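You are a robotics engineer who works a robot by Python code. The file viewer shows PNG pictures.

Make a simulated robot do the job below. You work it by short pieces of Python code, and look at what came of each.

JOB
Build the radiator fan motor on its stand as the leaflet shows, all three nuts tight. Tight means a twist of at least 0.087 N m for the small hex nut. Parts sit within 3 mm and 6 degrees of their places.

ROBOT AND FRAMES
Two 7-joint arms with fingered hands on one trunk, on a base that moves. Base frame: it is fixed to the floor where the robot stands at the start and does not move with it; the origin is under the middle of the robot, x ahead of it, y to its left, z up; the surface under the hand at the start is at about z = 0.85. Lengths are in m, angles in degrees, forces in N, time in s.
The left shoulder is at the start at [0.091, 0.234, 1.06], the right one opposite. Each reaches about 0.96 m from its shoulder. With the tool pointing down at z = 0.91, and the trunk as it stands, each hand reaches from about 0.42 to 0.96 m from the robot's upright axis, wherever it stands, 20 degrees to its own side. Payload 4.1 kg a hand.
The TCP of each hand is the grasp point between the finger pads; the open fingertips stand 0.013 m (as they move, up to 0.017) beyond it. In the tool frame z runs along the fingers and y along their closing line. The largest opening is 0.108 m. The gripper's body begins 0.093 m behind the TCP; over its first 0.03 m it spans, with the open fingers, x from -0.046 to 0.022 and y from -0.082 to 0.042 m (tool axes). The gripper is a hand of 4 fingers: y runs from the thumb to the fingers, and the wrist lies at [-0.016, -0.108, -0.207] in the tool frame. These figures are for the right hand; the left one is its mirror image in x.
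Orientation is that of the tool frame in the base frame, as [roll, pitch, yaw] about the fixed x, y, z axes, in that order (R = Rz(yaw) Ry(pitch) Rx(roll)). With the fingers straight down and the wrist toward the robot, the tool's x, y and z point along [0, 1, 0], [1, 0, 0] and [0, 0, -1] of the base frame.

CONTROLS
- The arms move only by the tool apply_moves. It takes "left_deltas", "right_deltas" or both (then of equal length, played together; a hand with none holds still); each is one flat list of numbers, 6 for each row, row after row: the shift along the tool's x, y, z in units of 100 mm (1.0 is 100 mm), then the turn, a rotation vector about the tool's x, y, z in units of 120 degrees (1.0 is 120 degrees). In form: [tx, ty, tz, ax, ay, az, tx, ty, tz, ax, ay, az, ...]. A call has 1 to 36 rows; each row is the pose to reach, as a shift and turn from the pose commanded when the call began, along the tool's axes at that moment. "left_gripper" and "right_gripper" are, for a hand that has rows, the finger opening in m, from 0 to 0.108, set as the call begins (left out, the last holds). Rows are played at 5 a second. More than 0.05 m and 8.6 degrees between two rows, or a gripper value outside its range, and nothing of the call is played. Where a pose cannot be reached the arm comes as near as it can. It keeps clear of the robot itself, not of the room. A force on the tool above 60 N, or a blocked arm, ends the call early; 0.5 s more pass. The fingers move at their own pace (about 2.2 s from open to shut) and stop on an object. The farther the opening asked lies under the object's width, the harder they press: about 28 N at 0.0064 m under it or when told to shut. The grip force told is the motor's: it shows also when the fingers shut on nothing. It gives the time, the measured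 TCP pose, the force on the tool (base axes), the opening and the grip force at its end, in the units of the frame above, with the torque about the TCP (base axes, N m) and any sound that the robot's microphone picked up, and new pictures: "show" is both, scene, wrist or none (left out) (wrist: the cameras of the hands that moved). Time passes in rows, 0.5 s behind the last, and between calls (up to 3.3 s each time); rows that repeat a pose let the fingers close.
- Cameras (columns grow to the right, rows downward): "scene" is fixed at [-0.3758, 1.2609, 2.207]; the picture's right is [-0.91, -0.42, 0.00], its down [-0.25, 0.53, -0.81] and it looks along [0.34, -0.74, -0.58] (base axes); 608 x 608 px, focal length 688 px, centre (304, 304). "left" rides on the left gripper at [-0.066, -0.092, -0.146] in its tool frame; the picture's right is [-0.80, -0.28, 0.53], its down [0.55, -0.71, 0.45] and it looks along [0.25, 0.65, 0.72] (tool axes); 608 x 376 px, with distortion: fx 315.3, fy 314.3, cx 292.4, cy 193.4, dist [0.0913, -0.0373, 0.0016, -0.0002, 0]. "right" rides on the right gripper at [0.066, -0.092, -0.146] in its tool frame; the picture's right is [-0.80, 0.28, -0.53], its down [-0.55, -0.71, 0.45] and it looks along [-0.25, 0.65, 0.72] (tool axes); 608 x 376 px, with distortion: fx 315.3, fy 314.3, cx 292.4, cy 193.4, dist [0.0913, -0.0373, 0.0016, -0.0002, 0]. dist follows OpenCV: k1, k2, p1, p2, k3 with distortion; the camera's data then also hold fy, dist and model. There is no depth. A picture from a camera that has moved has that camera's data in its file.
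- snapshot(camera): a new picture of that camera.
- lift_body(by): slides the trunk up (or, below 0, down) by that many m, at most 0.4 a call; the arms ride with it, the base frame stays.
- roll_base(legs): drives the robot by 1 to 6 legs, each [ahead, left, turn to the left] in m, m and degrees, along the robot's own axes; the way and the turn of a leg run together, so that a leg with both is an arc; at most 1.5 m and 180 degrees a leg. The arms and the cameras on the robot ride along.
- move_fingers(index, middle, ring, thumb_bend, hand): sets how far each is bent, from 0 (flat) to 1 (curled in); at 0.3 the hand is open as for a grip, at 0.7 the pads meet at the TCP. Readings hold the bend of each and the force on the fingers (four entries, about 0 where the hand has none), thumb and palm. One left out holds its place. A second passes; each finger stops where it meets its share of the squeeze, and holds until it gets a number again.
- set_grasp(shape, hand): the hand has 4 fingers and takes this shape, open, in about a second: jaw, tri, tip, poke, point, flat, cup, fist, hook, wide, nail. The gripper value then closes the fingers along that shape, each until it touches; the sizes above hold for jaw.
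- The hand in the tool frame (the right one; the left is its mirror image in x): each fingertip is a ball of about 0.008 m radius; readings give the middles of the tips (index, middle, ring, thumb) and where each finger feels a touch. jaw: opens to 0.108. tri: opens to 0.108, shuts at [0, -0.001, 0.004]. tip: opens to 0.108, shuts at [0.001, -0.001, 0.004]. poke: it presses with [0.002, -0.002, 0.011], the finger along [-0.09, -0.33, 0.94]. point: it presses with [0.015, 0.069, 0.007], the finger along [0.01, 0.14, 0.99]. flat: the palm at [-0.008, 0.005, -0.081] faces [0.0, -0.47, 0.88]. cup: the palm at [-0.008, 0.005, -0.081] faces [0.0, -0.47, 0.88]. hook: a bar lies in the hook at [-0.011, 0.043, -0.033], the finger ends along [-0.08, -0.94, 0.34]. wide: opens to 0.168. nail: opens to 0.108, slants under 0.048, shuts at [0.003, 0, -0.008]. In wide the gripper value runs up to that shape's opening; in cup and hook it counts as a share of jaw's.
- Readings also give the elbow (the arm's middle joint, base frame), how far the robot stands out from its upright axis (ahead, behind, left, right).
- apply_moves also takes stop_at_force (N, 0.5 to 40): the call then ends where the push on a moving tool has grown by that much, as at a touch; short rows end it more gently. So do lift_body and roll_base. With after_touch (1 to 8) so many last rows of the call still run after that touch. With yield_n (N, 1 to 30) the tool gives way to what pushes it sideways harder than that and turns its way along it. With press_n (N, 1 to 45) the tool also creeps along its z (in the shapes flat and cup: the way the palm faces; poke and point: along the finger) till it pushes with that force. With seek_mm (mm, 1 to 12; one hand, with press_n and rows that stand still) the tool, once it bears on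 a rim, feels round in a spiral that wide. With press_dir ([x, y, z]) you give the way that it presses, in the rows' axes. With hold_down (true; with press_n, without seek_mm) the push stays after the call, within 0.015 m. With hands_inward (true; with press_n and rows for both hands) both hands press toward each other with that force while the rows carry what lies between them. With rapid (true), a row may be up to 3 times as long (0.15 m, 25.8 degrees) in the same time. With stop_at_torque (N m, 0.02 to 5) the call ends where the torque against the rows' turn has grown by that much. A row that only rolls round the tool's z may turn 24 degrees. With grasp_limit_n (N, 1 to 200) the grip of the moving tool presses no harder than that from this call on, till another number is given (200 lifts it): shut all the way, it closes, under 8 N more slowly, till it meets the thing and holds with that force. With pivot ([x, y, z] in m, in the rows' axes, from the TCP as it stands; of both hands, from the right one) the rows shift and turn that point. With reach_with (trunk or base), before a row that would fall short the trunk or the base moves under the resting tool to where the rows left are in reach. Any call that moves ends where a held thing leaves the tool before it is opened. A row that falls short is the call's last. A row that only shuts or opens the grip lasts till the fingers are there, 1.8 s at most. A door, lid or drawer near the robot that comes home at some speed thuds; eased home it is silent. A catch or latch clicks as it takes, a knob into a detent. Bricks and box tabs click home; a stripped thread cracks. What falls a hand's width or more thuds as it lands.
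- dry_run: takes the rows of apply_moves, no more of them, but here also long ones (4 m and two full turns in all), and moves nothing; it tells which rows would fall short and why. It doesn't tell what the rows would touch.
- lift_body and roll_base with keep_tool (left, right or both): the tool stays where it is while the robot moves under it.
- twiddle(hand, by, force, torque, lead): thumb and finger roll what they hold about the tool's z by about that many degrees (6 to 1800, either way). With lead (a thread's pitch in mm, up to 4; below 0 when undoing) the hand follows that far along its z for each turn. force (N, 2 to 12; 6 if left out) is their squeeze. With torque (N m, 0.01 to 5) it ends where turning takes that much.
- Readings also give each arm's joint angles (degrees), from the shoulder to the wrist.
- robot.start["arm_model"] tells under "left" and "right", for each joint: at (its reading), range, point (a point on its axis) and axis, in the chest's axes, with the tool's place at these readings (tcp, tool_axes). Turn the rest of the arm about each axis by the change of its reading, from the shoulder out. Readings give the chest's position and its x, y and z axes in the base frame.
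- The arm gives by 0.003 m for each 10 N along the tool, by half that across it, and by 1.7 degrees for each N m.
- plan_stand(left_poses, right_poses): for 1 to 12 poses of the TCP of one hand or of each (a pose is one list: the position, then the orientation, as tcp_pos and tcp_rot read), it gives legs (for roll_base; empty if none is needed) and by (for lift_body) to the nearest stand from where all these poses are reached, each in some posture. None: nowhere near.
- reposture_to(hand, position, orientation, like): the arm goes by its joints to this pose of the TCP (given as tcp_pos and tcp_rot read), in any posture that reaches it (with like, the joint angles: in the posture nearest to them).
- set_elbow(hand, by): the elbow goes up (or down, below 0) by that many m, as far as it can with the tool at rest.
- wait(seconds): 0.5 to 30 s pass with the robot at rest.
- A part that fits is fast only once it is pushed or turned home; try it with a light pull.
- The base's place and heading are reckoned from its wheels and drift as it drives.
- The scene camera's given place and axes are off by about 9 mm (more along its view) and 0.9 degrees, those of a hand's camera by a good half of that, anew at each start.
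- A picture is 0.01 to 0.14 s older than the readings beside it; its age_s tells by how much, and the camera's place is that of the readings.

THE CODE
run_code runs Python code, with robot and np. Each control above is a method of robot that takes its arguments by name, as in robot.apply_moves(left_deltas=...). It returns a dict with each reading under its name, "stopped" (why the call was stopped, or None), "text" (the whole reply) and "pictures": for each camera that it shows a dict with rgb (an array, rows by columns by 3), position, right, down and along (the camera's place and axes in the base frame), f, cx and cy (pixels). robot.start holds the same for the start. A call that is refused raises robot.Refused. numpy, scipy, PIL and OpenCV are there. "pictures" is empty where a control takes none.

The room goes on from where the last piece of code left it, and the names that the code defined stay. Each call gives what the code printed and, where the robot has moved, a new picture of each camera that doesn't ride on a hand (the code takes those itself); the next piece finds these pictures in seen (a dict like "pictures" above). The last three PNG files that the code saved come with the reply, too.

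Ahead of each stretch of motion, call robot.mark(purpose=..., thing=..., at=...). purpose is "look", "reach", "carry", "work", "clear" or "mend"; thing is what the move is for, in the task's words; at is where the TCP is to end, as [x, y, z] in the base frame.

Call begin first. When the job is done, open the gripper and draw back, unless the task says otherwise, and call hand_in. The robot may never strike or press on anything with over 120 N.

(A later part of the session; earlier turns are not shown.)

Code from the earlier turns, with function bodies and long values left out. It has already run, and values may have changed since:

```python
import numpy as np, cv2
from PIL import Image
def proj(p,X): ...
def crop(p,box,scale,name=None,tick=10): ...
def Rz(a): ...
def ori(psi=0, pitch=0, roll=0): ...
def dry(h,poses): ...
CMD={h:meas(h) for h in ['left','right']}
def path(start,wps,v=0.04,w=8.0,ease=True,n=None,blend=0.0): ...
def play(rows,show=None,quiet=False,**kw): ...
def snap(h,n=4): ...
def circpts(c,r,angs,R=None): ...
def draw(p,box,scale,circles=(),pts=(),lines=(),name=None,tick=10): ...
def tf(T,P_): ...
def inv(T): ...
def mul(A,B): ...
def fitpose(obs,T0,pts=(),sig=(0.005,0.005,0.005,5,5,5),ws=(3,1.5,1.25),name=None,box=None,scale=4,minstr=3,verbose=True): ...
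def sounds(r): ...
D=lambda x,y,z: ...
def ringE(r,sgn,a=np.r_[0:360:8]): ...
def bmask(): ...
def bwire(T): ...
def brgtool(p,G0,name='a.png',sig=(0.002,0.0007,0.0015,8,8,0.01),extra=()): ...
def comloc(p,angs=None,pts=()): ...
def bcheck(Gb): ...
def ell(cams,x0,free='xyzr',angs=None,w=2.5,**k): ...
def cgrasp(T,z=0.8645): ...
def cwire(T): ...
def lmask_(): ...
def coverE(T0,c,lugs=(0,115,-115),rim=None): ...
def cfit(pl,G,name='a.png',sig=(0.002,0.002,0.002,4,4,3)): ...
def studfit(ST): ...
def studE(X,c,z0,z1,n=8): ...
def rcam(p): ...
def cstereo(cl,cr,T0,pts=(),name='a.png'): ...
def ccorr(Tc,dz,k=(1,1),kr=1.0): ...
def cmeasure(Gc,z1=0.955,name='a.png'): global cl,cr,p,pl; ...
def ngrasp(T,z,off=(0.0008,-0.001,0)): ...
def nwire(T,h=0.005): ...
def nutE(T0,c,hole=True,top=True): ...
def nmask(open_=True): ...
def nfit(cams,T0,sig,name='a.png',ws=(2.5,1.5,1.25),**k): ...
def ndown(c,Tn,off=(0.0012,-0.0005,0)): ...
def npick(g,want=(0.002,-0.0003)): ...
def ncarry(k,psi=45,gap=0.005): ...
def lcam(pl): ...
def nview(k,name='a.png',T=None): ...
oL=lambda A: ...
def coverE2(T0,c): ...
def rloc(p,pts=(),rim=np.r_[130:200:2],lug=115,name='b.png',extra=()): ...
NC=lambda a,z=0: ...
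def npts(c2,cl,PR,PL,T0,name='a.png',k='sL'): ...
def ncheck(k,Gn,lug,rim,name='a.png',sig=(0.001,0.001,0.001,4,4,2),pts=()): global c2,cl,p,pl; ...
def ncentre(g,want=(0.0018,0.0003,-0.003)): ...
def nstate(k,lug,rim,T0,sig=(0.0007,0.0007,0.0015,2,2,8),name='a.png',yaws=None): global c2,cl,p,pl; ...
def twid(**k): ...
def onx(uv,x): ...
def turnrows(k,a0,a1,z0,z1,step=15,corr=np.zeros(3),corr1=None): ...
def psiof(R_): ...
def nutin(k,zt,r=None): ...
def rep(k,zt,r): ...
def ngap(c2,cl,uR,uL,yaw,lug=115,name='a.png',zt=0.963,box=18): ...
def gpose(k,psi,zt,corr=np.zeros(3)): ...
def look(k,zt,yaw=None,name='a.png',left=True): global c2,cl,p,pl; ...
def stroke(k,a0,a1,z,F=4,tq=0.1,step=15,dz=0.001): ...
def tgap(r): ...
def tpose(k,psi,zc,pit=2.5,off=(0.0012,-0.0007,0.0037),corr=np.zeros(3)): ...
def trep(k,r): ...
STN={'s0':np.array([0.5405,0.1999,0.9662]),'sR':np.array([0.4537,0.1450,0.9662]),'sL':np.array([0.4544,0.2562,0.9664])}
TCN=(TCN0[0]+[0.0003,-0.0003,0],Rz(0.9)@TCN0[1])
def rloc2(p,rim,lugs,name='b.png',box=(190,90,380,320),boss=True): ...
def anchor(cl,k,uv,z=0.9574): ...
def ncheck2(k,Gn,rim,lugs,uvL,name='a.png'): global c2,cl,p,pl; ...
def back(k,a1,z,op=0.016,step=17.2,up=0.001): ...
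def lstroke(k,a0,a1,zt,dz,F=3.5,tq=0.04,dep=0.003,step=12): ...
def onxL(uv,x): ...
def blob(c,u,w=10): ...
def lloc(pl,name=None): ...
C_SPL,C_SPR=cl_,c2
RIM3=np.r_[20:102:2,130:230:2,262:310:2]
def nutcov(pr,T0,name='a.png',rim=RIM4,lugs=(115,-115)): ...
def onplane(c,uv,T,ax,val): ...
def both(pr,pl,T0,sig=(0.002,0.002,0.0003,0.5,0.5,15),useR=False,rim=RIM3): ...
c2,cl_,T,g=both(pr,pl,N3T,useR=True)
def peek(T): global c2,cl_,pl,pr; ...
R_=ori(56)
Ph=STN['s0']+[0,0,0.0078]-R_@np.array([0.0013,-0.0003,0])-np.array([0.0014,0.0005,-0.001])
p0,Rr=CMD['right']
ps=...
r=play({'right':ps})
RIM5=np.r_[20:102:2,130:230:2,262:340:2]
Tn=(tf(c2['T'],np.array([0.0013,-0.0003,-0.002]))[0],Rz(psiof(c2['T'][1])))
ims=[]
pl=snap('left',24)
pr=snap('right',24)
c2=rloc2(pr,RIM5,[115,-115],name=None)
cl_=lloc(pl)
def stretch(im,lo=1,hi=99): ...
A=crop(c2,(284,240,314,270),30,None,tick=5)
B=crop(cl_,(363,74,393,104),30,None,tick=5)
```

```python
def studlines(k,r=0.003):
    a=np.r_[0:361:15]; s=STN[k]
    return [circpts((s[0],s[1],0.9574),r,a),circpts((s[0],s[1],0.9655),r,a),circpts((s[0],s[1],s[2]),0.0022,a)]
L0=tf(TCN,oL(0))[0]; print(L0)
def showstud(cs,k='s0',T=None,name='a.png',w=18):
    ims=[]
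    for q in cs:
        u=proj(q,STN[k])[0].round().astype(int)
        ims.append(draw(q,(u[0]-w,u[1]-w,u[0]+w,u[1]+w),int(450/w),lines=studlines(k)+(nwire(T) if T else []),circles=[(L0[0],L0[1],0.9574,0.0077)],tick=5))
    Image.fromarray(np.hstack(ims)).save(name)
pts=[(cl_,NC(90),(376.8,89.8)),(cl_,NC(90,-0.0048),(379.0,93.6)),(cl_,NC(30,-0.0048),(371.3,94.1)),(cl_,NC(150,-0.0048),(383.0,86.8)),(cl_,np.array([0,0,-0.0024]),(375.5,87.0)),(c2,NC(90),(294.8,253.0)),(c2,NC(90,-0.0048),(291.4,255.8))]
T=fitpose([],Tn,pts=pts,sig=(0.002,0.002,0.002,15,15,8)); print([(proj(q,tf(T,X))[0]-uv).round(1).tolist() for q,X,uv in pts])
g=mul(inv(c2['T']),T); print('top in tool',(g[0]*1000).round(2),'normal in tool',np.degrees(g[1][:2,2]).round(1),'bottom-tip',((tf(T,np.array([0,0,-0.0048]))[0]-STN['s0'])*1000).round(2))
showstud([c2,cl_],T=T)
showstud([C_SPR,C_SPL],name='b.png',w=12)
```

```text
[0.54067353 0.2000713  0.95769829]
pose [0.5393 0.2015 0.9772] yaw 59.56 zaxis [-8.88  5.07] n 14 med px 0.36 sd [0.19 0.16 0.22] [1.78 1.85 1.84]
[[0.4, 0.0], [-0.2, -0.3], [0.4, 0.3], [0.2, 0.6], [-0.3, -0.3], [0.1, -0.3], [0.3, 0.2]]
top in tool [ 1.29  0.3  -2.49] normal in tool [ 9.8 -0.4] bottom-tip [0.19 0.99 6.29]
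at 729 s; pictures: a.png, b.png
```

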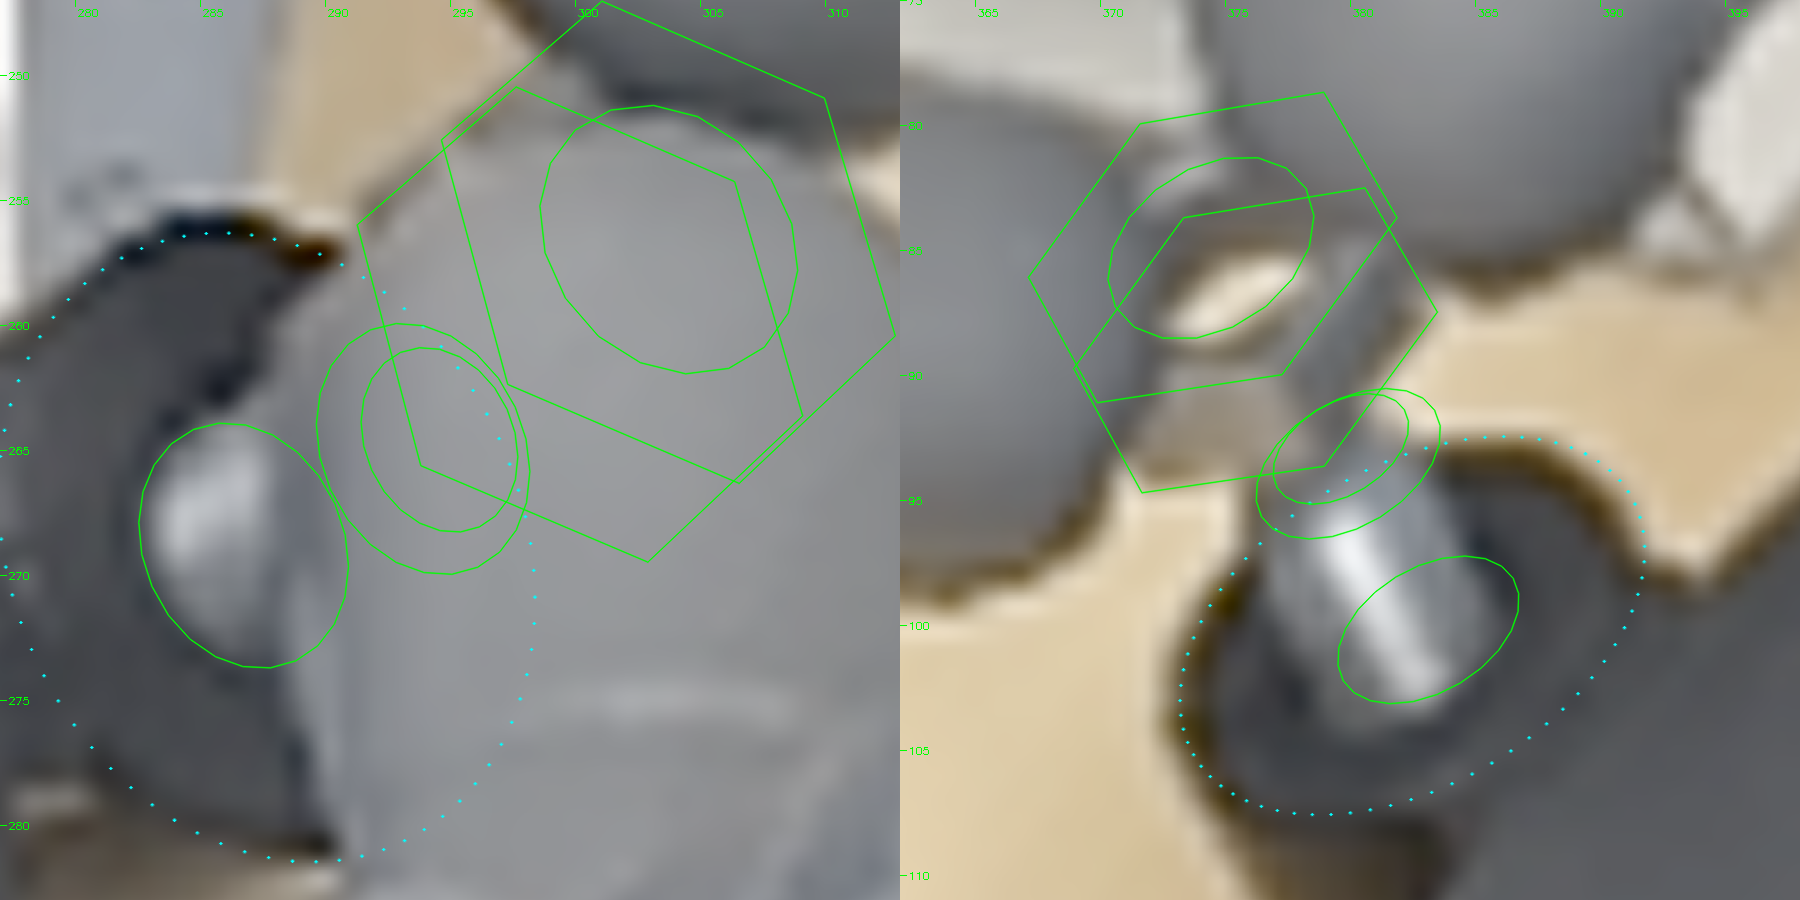

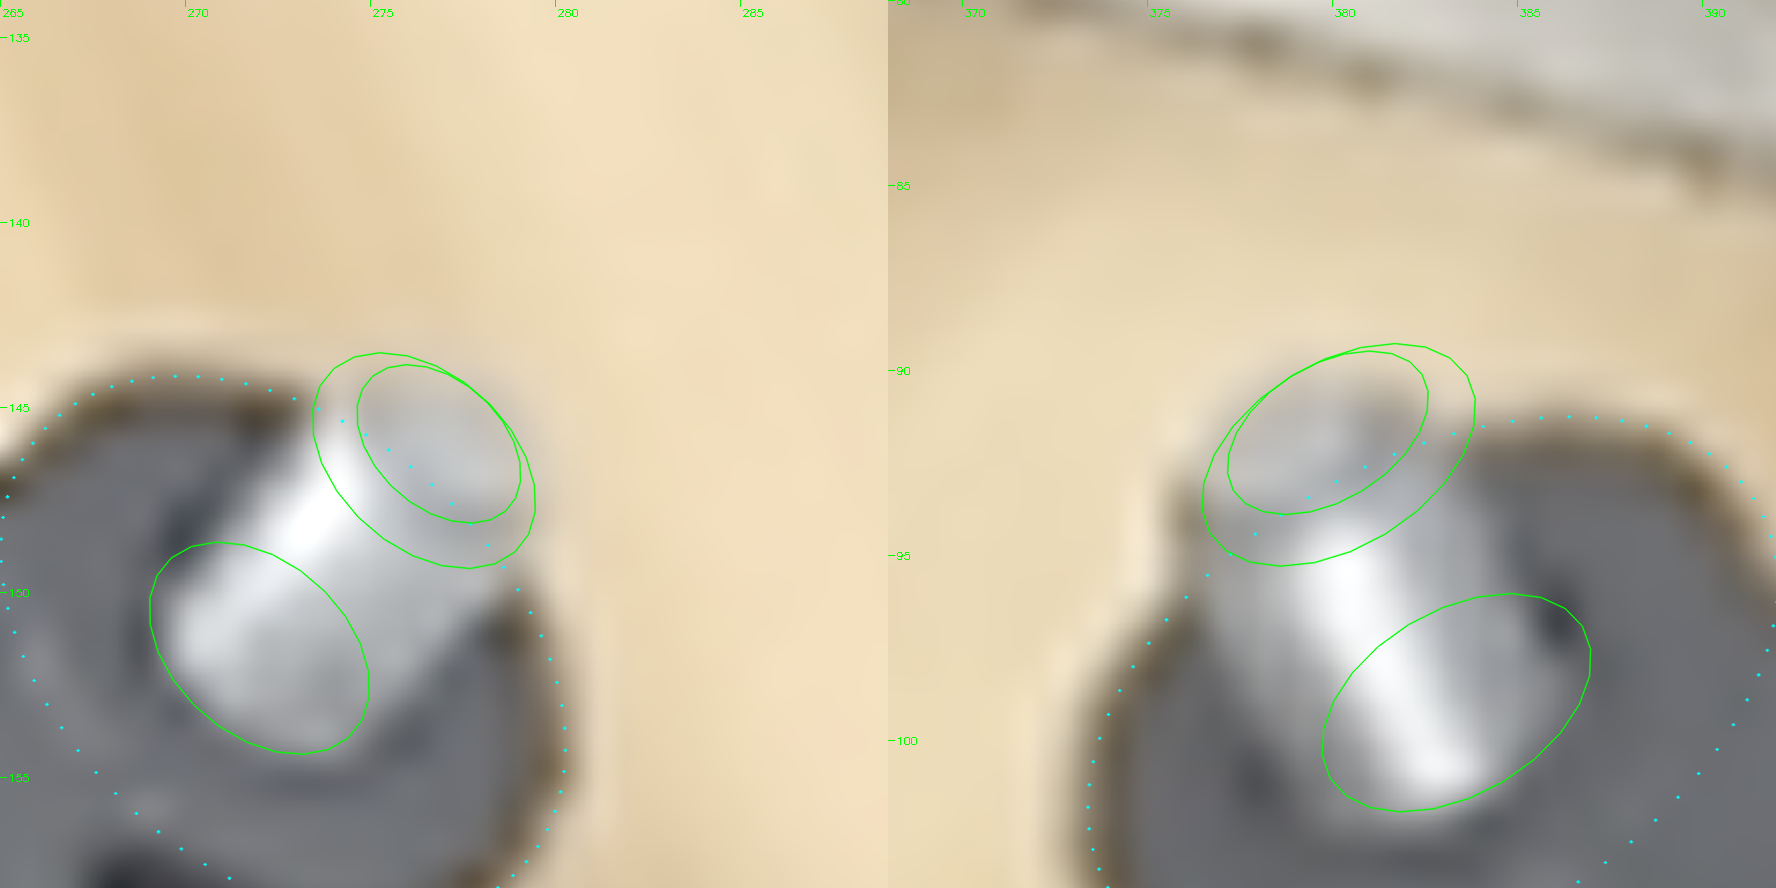

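```python
STN['s0']=np.array([0.5403,0.2003,0.9662])
def place(T,c2,gap,Rnew=None):
    g=mul(inv(c2['T']),T); b=tf(g,np.array([0,0,-0.0048]))[0]
    p0,Rr=CMD['right']; dv=p0-c2['T'][0]; dR=c2['T'][1]@Rr.T
    Rn=Rr if Rnew is None else Rnew
    return STN['s0']+[0,0,gap]-(dR@Rn)@b+dv,Rn,g
P1,R1,GN=place(T,c2,0.003,ori(56,0,6)); p0,Rr=CMD['right']; print((P1-p0)*1000)
r=play({'right':[((p0+P1)/2,ori(56,0,3)),(P1,R1)]}); sounds(r); print(r['right_finger forces'],r['right_fingertips'],tgap(r))
pl=snap('left',24); pr=snap('right',24); c2=rloc2(pr,RIM5,[115,-115],name=None); cl_=lloc(pl)
Tn=mul(c2['T'],GN); print('bottom-tip',((tf(Tn,np.array([0,0,-0.0048]))[0]-STN['s0'])*1000).round(2))
showstud([c2,cl_],T=Tn)
A=crop(c2,(284,240,314,270),30,None,tick=5); B=crop(cl_,(363,74,393,104),30,None,tick=5)
Image.fromarray(np.hstack([stretch(A),stretch(B)])).save('b.png')
```

```text
[ 0.44257418 -0.8652984  -3.34899936]
t=729.9 stopped=None
 right p=[0.54, 0.1999, 0.9731] rpy=[179.8, -6.1, 145.8] psi=55.8 F=[0.2, 1.0, -0.5] T=[-0.03, 0.0, -0.03] open=0.0 gf=1.3 elbow=[0.3924, -0.2383, 1.2342] q=[117.1, 19.4, -91.0, 87.6, 98.0, -40.0, 43.0]
  right_touch: [[-0.002, 0.0051, -0.0003], None, None, [-0.0016, -0.005, 0.0001]]
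  right joints allow a turn about the tool's z of: [50.0, -70.0]
  meas-cmd right [-0.2  1.7  1.4] [ 0.22 -0.03 -0.22]
[2.5, 0.1, 0.0, 0.1, 2.3, 0.1] [[0.003, 0.0098, -0.0066], [-0.0099, -0.0041, -0.0553], [-0.0271, -0.007, -0.0643], [0.0015, -0.0099, -0.0086]] 19.700000000000003
localize d [ 1.2  0.4 -1.1] [-0.35 -0.38 -0.4 ] res []
localize d [-0.3  0.9 -1.6] [-0.2  -0.21  0.1 ] res [[3.5, -1.5]]
bottom-tip [ 0.91 -0.05  3.14]
at 730 s; pictures: scene, a.png, b.png
```

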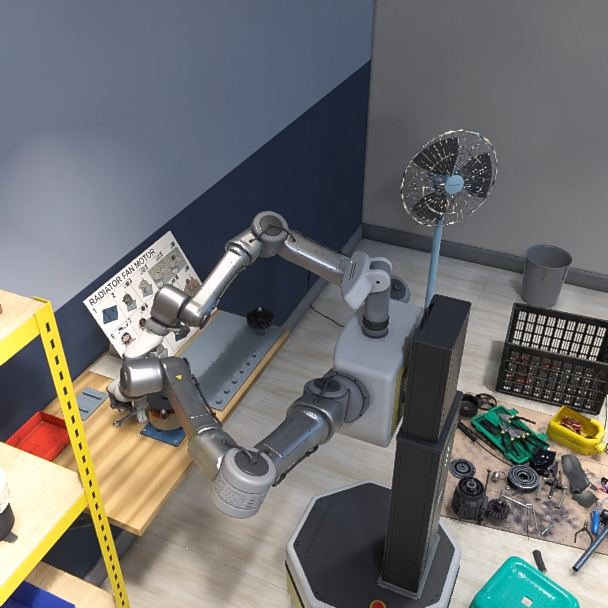

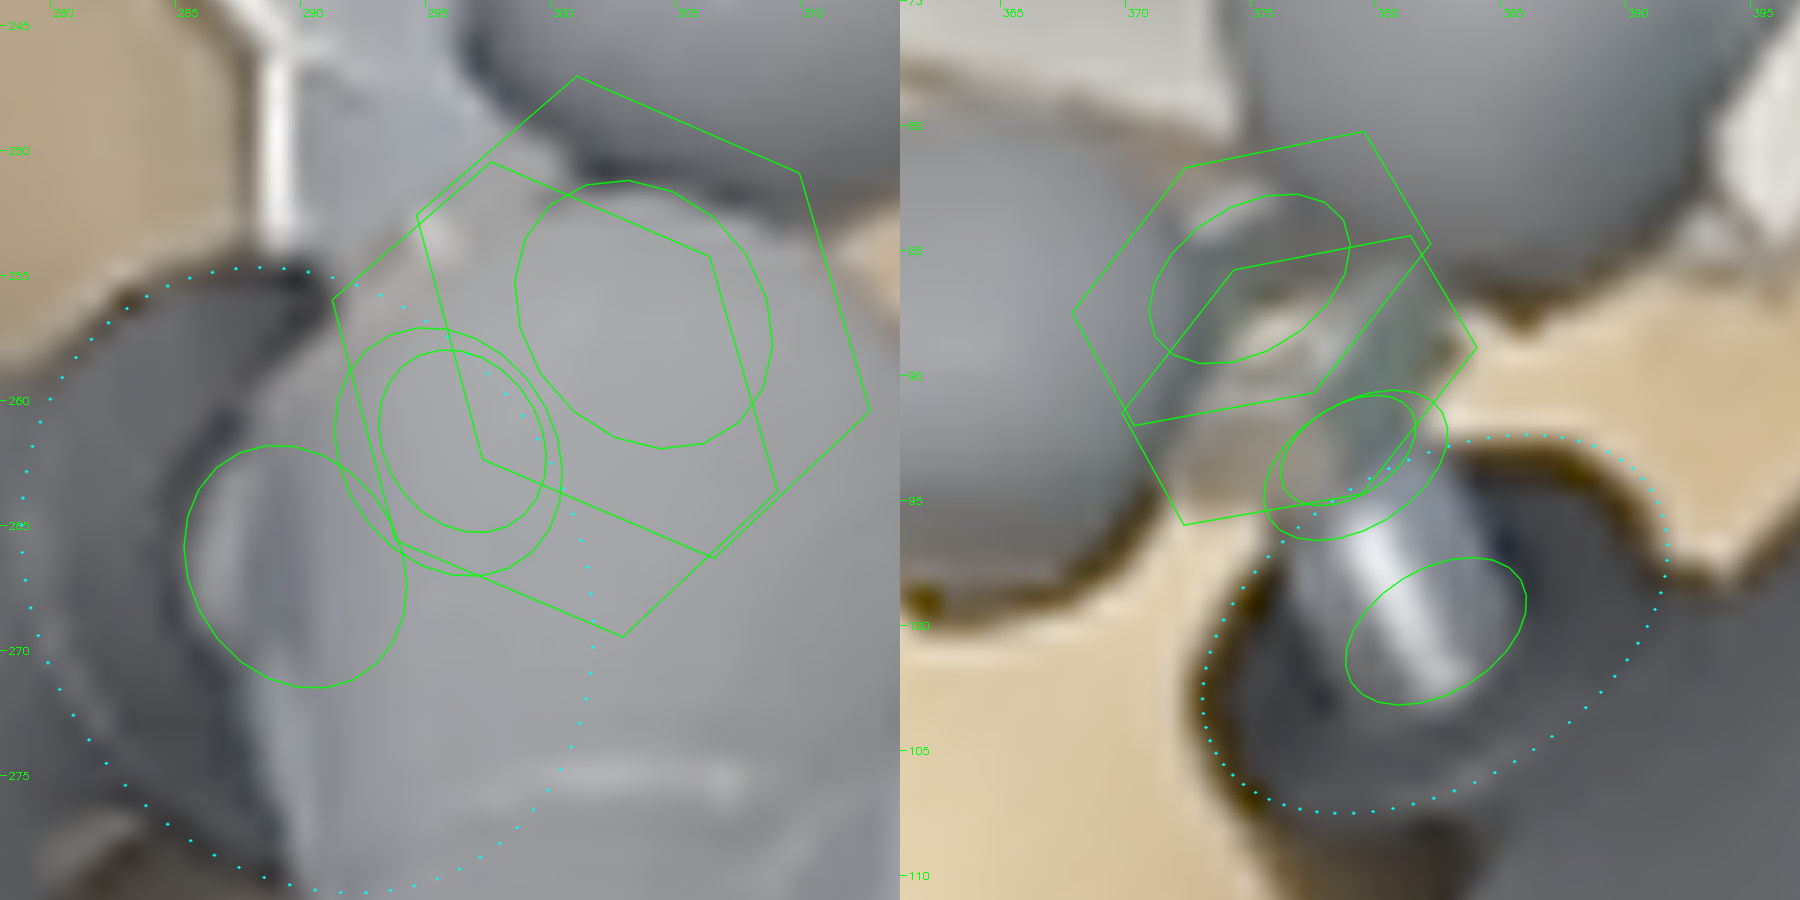

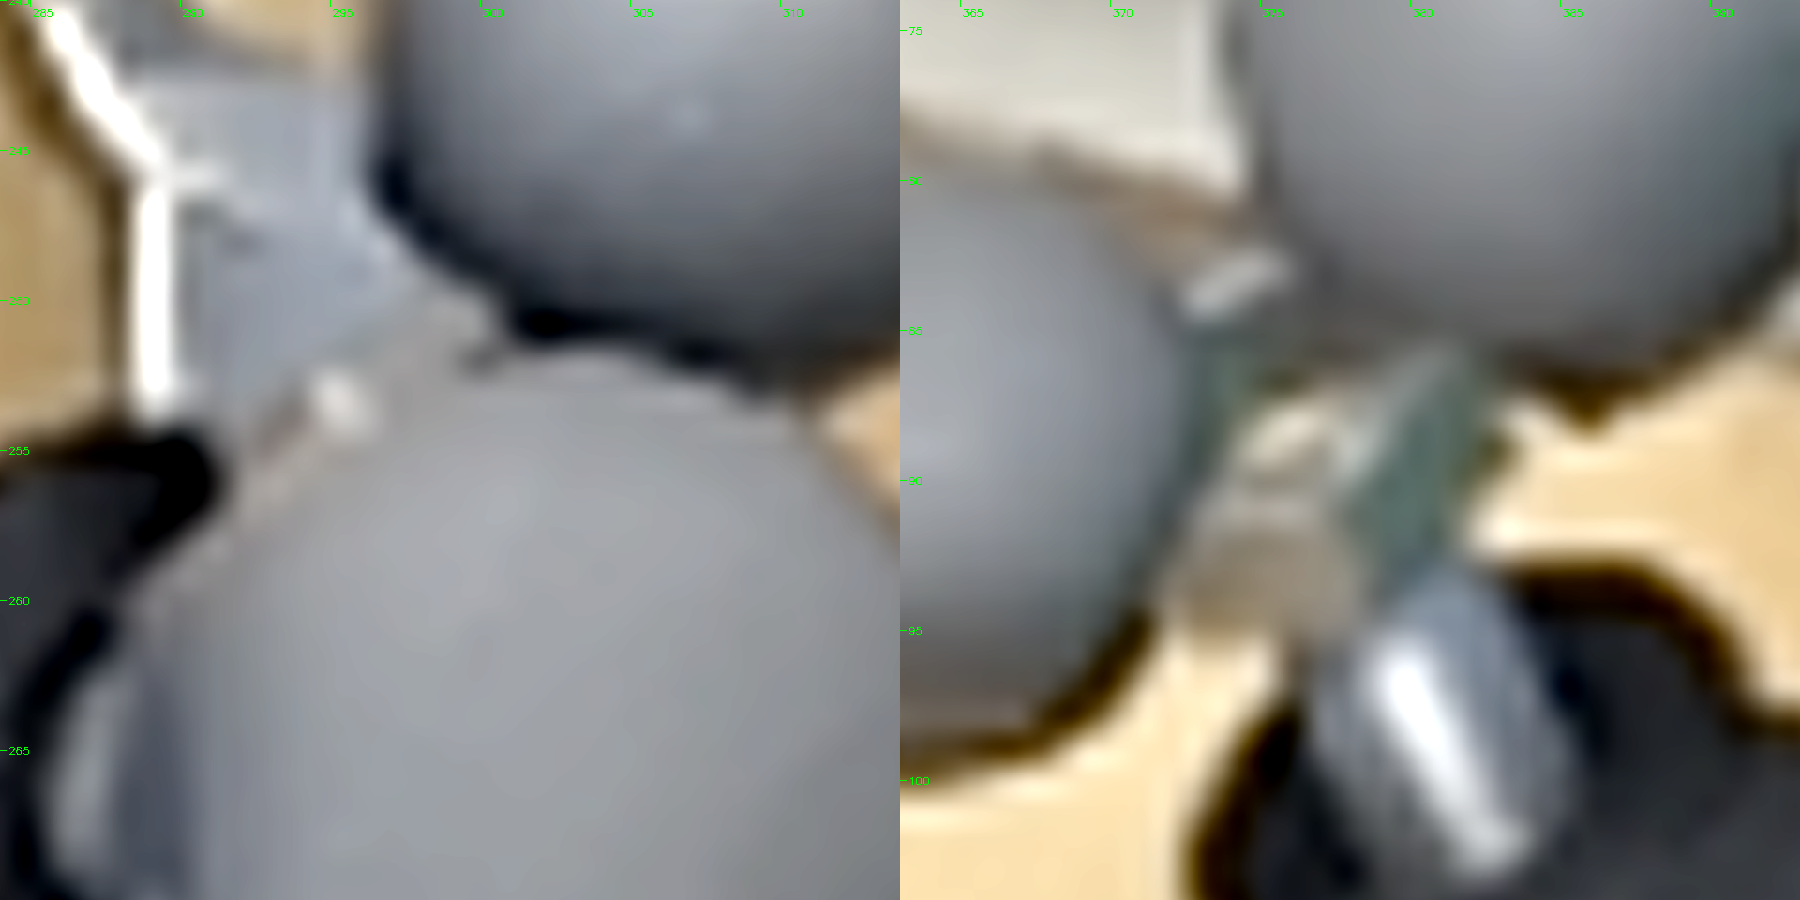

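```python
STN['s0']=np.array([0.5404,0.2005,0.9662])
P1,R1,_=place(Tn,c2,0.0024); p0,Rr=CMD['right']; print((P1-p0)*1000)
r=play({'right':[(P1,R1)]}); sounds(r); print(r['right_finger forces'],r['right_fingertips'],tgap(r))
pl=snap('left',24); pr=snap('right',24); c2=rloc2(pr,RIM5,[115,-115],name=None); cl_=lloc(pl)
Tn=mul(c2['T'],GN); print('bottom-tip',((tf(Tn,np.array([0,0,-0.0048]))[0]-STN['s0'])*1000).round(2))
showstud([c2,cl_],T=Tn)
```

```text
[-0.81312052  0.25226756 -0.74147405]
t=730.4 stopped=None
 right p=[0.5397, 0.1985, 0.9708] rpy=[179.8, -6.1, 145.8] psi=55.8 F=[0.1, -0.3, -0.5] T=[0.02, 0.01, 0.0] open=0.0 gf=1.9 elbow=[0.3924, -0.2383, 1.2342] q=[117.1, 19.5, -91.2, 87.9, 97.7, -39.8, 43.4]
  right_touch: [[-0.0025, 0.0055, 0.0001], None, None, [-0.0021, -0.005, -0.0012]]
  right joints allow a turn about the tool's z of: [50.0, -70.0]
  meas-cmd right [ 0.4  0.  -0.1] [ 0.22 -0.03 -0.22]
[2.4, 0.1, 0.0, 0.0, 2.3, 0.0] [[0.003, 0.0098, -0.0066], [-0.0099, -0.0041, -0.0553], [-0.0271, -0.007, -0.0643], [0.0015, -0.0099, -0.0086]] 19.700000000000003
localize d [-0.   1.8 -0.5] [-0.36 -0.36 -0.44] res []
localize d [-0.4  0.9 -1.5] [-0.16 -0.26  0.09] res [[3.7, -1.7]]
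bottom-tip [-0.26  0.07  1.85]
at 730 s; pictures: scene, a.png
```

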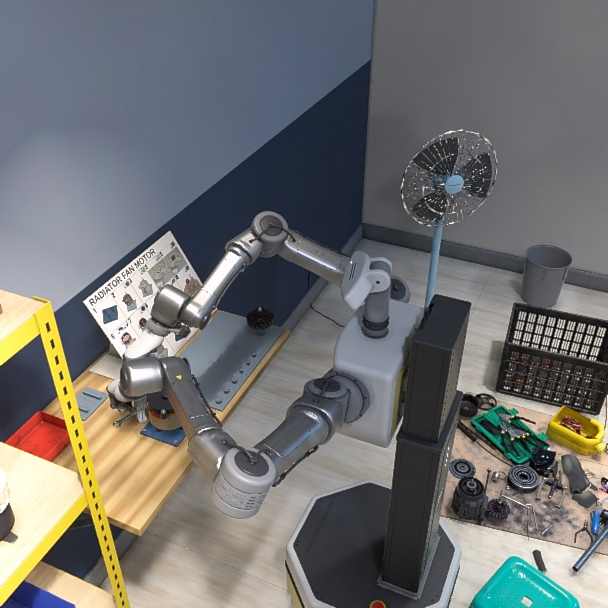

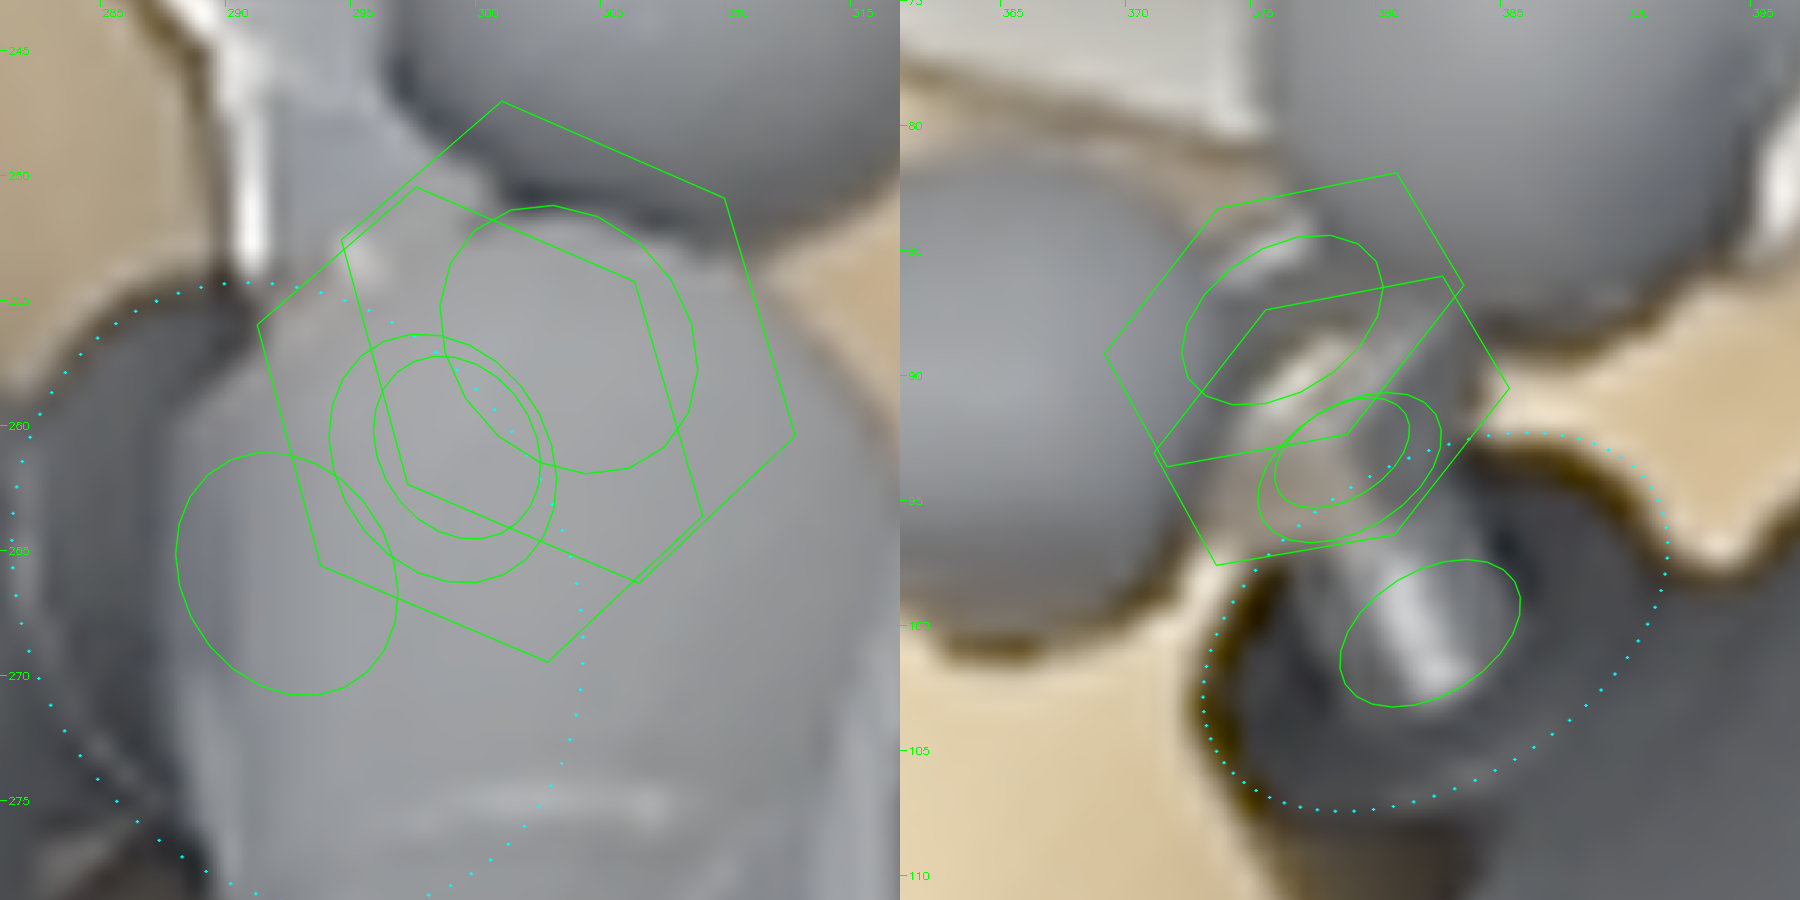

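```python
p0,Rr=CMD['right']; pd=[float(v) for v in Rr.T@np.array([0,0,-1.])]
r=play({'right':[(p0,Rr)]*6},press_n=2,press_dir=pd); sounds(r); print(r['right_finger forces'],r['right_fingertips'],tgap(r))
pl=snap('left',24); pr=snap('right',24); c2=rloc2(pr,RIM5,[115,-115],name=None); cl_=lloc(pl)
Tn=mul(c2['T'],GN); print('bottom-tip',((tf(Tn,np.array([0,0,-0.0048]))[0]-STN['s0'])*1000).round(2))
showstud([c2,cl_],T=Tn)
A=crop(c2,(284,240,314,270),30,None,tick=5); B=crop(cl_,(365,78,395,108),30,None,tick=5)
Image.fromarray(np.hstack([stretch(A),stretch(B)])).save('b.png')
```

```text
CMD reset to measured
t=731.8 stopped=None
 right p=[0.54, 0.1993, 0.9663] rpy=[179.8, -6.1, 145.8] psi=55.8 F=[2.7, -0.3, 1.3] T=[-0.01, -0.05, -0.02] open=0.0 gf=1.9 elbow=[0.3921, -0.2349, 1.2295] q=[116.8, 19.4, -91.5, 88.2, 97.1, -39.5, 43.8]
  left_mean force: [-0.05, -0.11, -0.03]
  right_mean force: [0.3, 0.23, 0.4]
  right_touch: [[0.001, 0.0045, -0.0001], None, None, [-0.0009, -0.0051, -0.0007]]
  right joints allow a turn about the tool's z of: [50.0, -70.0]
  meas-cmd right [0. 0. 0.] [0. 0. 0.]
[3.0, 0.1, 0.1, 0.0, 2.4, 0.0] [[0.003, 0.0098, -0.0066], [-0.0099, -0.0041, -0.0553], [-0.0271, -0.007, -0.0643], [0.0015, -0.0099, -0.0086]] 19.700000000000003
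localize d [ 0.5  0.5 -0.5] [-0.36 -0.34 -0.42] res []
localize d [-0.4  0.9 -1.5] [-0.18 -0.23  0.07] res [[4.1, -2.5]]
bottom-tip [ 0.22 -0.49 -2.05]
at 732 s; pictures: scene, a.png, b.png
```

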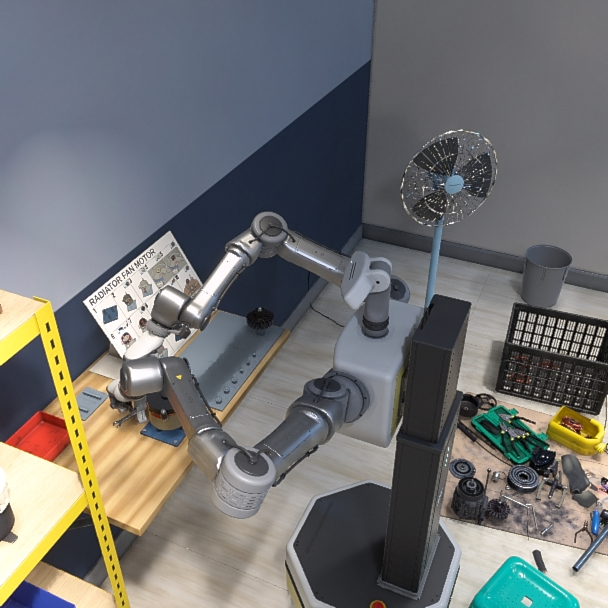

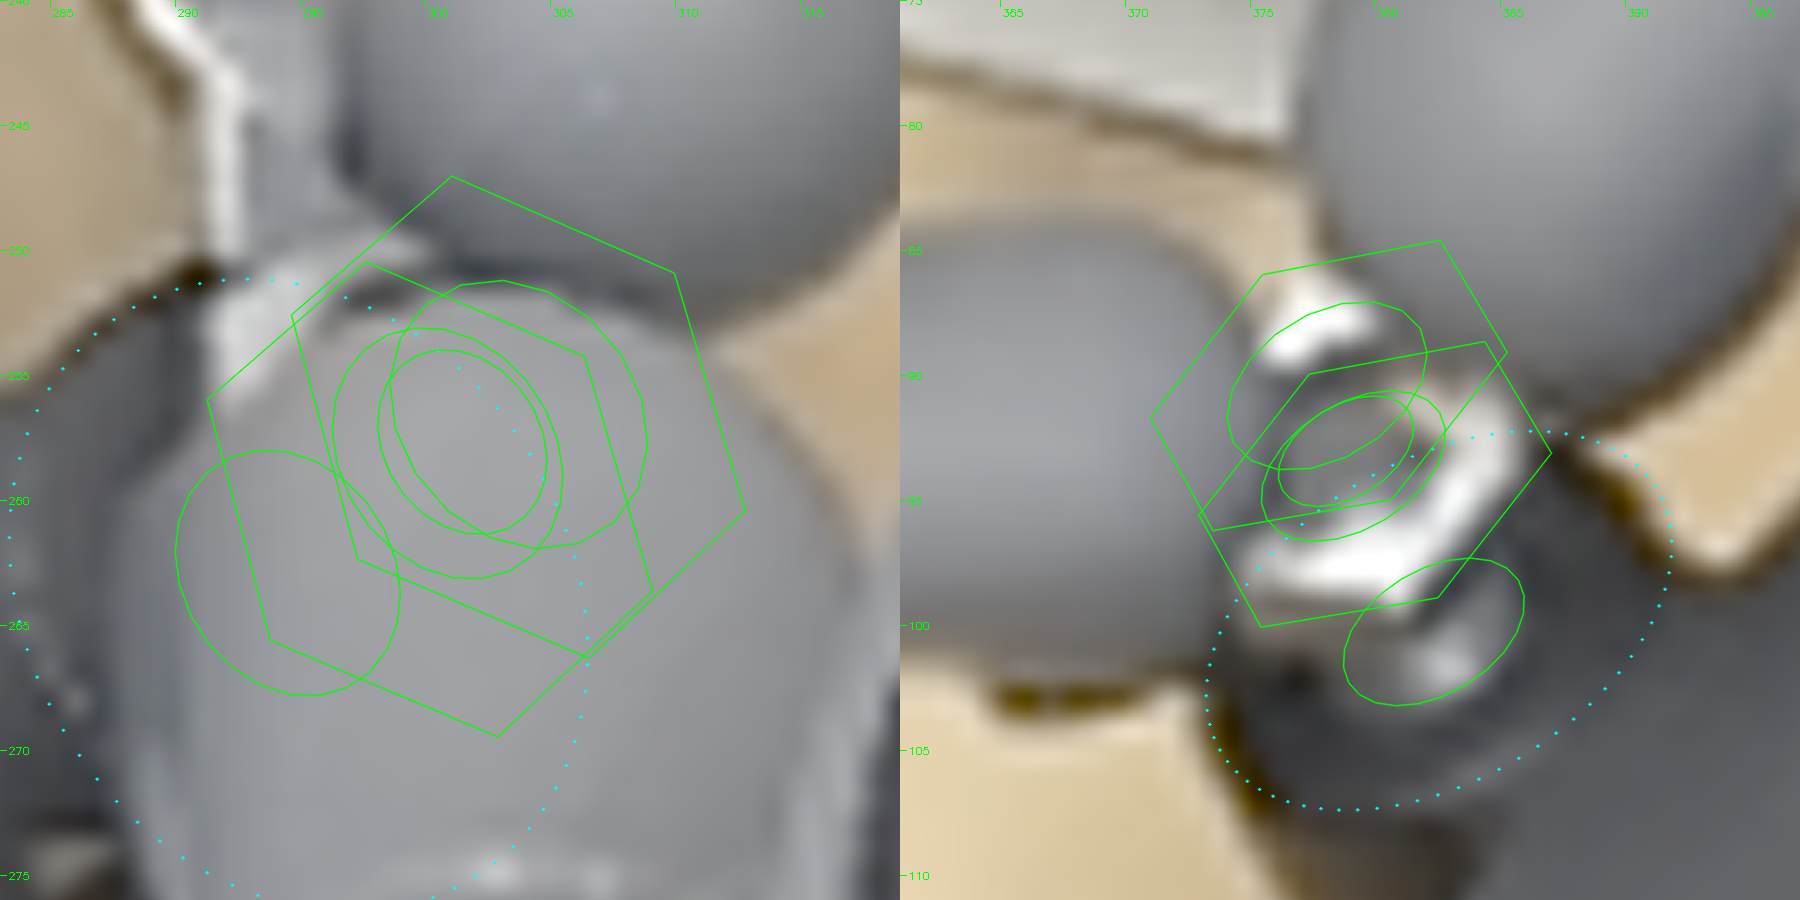

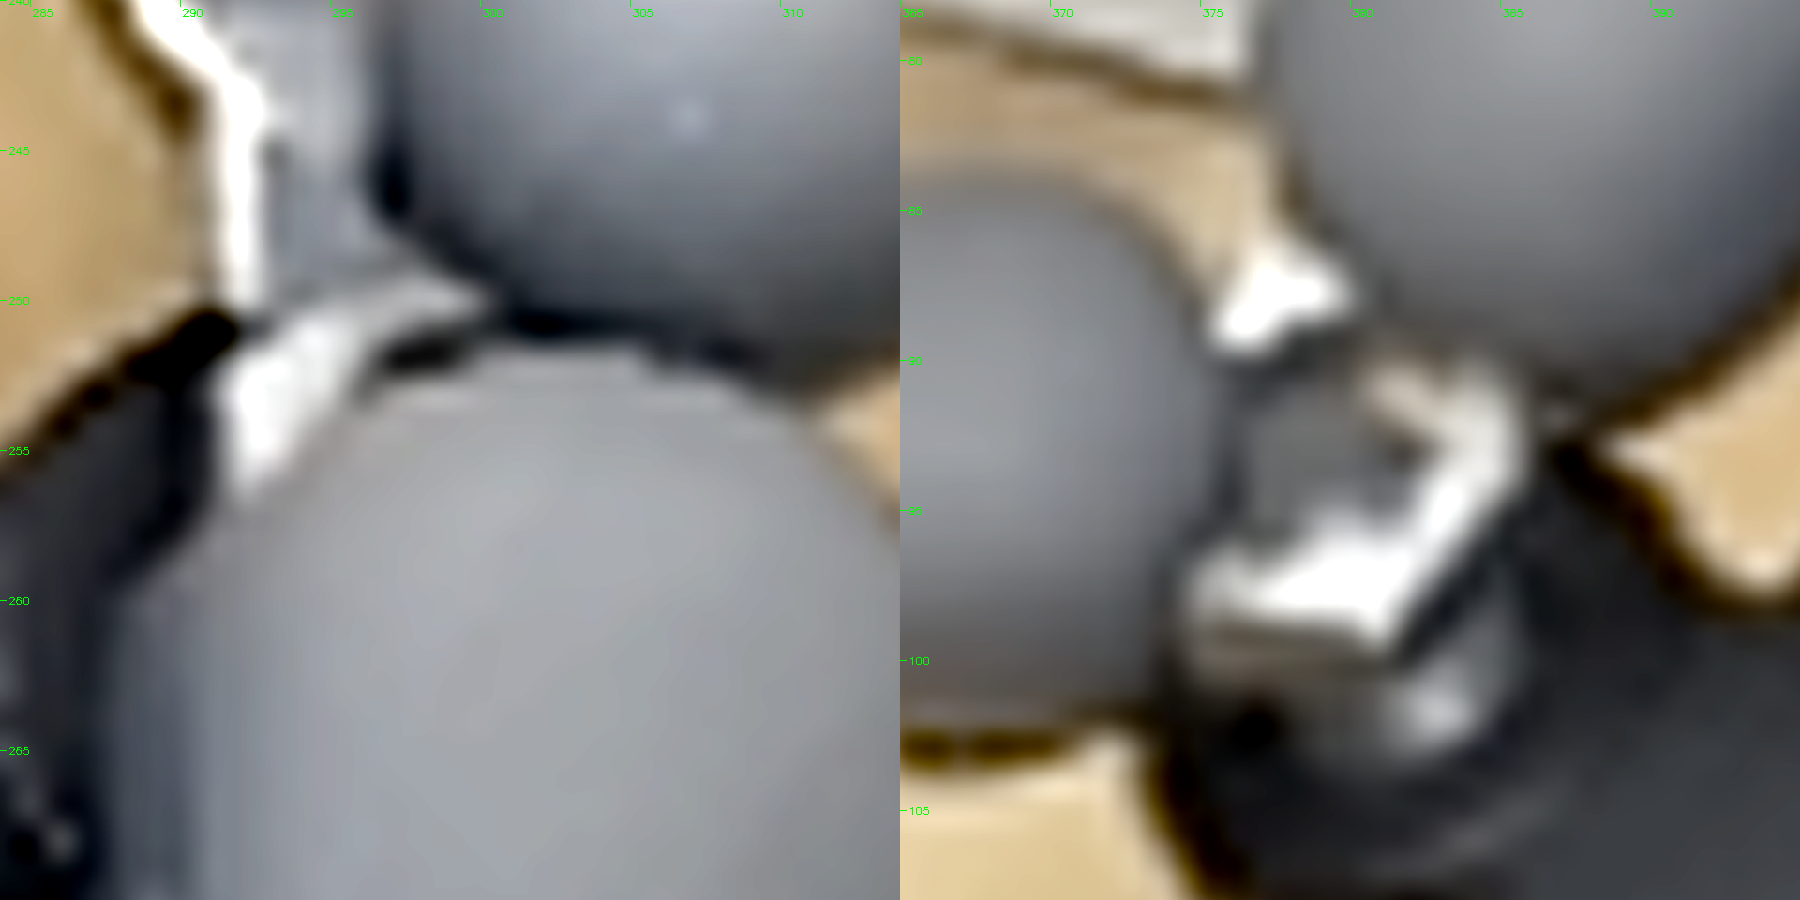

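```python
pts=[(cl_,NC(90),(381.0,99.5)),(cl_,NC(30),(374.4,98.5)),(cl_,NC(150),(385.7,93.2)),(cl_,NC(270),(377.4,86.6)),(cl_,np.array([0,0,0.]),(379.5,93.0)),(cl_,NC(90,-0.0048),(381.5,101.0)),(c2,NC(90),(291.0,251.7)),(c2,NC(30),(298.2,249.0))]
T=fitpose([],Tn,pts=pts,sig=(0.003,0.003,0.003,30,30,15)); print([(proj(q,tf(T,X))[0]-uv).round(1).tolist() for q,X,uv in pts])
g=mul(inv(c2['T']),T); print('top in tool',(g[0]*1000).round(2),'normal in tool',np.degrees(g[1][:2,2]).round(1),'bottom-tip',((tf(T,np.array([0,0,-0.0048]))[0]-STN['s0'])*1000).round(2),'top-tip',((T[0]-STN['s0'])*1000).round(2))
print('tip in nut',(tf(inv(T),STN['s0'])[0]*1000).round(2))
showstud([c2,cl_],T=T)
```

```text
pose [0.5389 0.2011 0.9674] yaw 45.05 zaxis [-15.37  18.4 ] n 16 med px 0.30 sd [0.17 0.12 0.21] [2.54 2.56 1.42]
[[-0.1, -0.1], [-0.2, 0.3], [0.4, 0.3], [0.2, 0.0], [-0.3, -0.0], [1.1, 0.1], [0.1, 0.5], [0.7, -0.9]]
top in tool [ 2.83  0.29 -0.84] normal in tool [28.1  6.5] bottom-tip [-0.21 -0.91 -3.11] top-tip [-1.5   0.63  1.25]
tip in nut [ 0.67 -0.86 -1.74]
at 732 s; pictures: a.png
```

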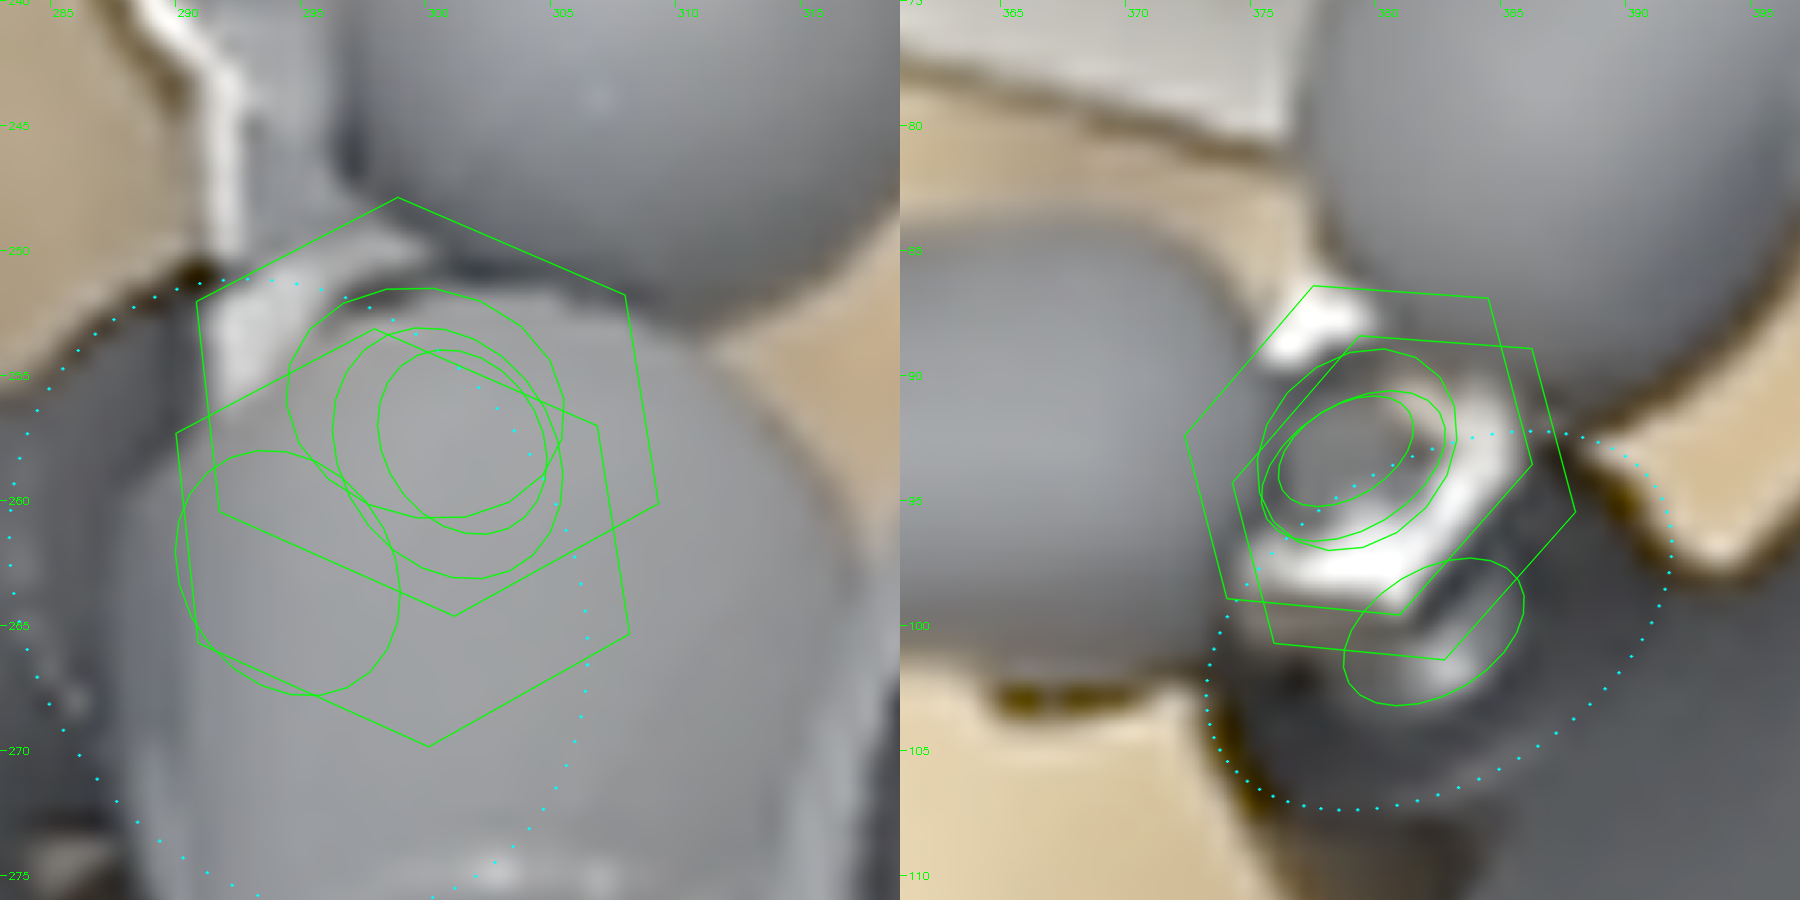

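```python
p0,Rr=CMD['right']; pd=[float(v) for v in Rr.T@np.array([0,0,-1.])]
d=np.array([0.0012,-0.0007,0])
r=play({'right':[(p0+d*0.5,Rr)]+[(p0+d,Rr)]*3},press_n=2,press_dir=pd); sounds(r); print(r['right_finger forces'],r['right_fingertips'],tgap(r))
pl=snap('left',24); pr=snap('right',24); c2=rloc2(pr,RIM5,[115,-115],name=None); cl_=lloc(pl)
Tn=(np.r_[STN['s0'][:2],0.9658],Rz(48))
showstud([c2,cl_],T=Tn)
A=crop(c2,(284,240,314,270),30,None,tick=5); B=crop(cl_,(365,78,395,108),30,None,tick=5)
Image.fromarray(np.hstack([stretch(A),stretch(B)])).save('b.png')
```

```text
CMD reset to measured
t=732.9 stopped=None
 right p=[0.5408, 0.1974, 0.9662] rpy=[179.7, -6.1, 145.9] psi=55.9 F=[0.3, 1.3, 2.1] T=[0.0, -0.01, -0.03] open=0.0 gf=2.0 elbow=[0.3921, -0.2381, 1.2287] q=[116.6, 19.4, -91.5, 88.2, 96.9, -39.3, 43.8]
  left_mean force: [-0.12, 0.44, 0.04]
  right_mean force: [0.42, 0.5, 1.11]
  right_touch: [[0.0013, 0.0053, -0.0001], None, None, [0.0001, -0.005, -0.0008]]
  right joints allow a turn about the tool's z of: [50.0, -70.0]
  meas-cmd right [0. 0. 0.] [0. 0. 0.]
[4.0, 0.1, 0.0, 0.0, 2.2, 0.1] [[0.003, 0.0098, -0.0066], [-0.0099, -0.0041, -0.0553], [-0.0271, -0.007, -0.0643], [0.0019, -0.0092, -0.0081]] 19.0
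localize d [ 0.2  2.1 -1. ] [-0.28 -0.27 -0.49] res []
localize d [-0.4  0.8 -1.5] [-0.17 -0.29  0.08] res [[4.1, -1.8]]
at 733 s; pictures: scene, a.png, b.png
```

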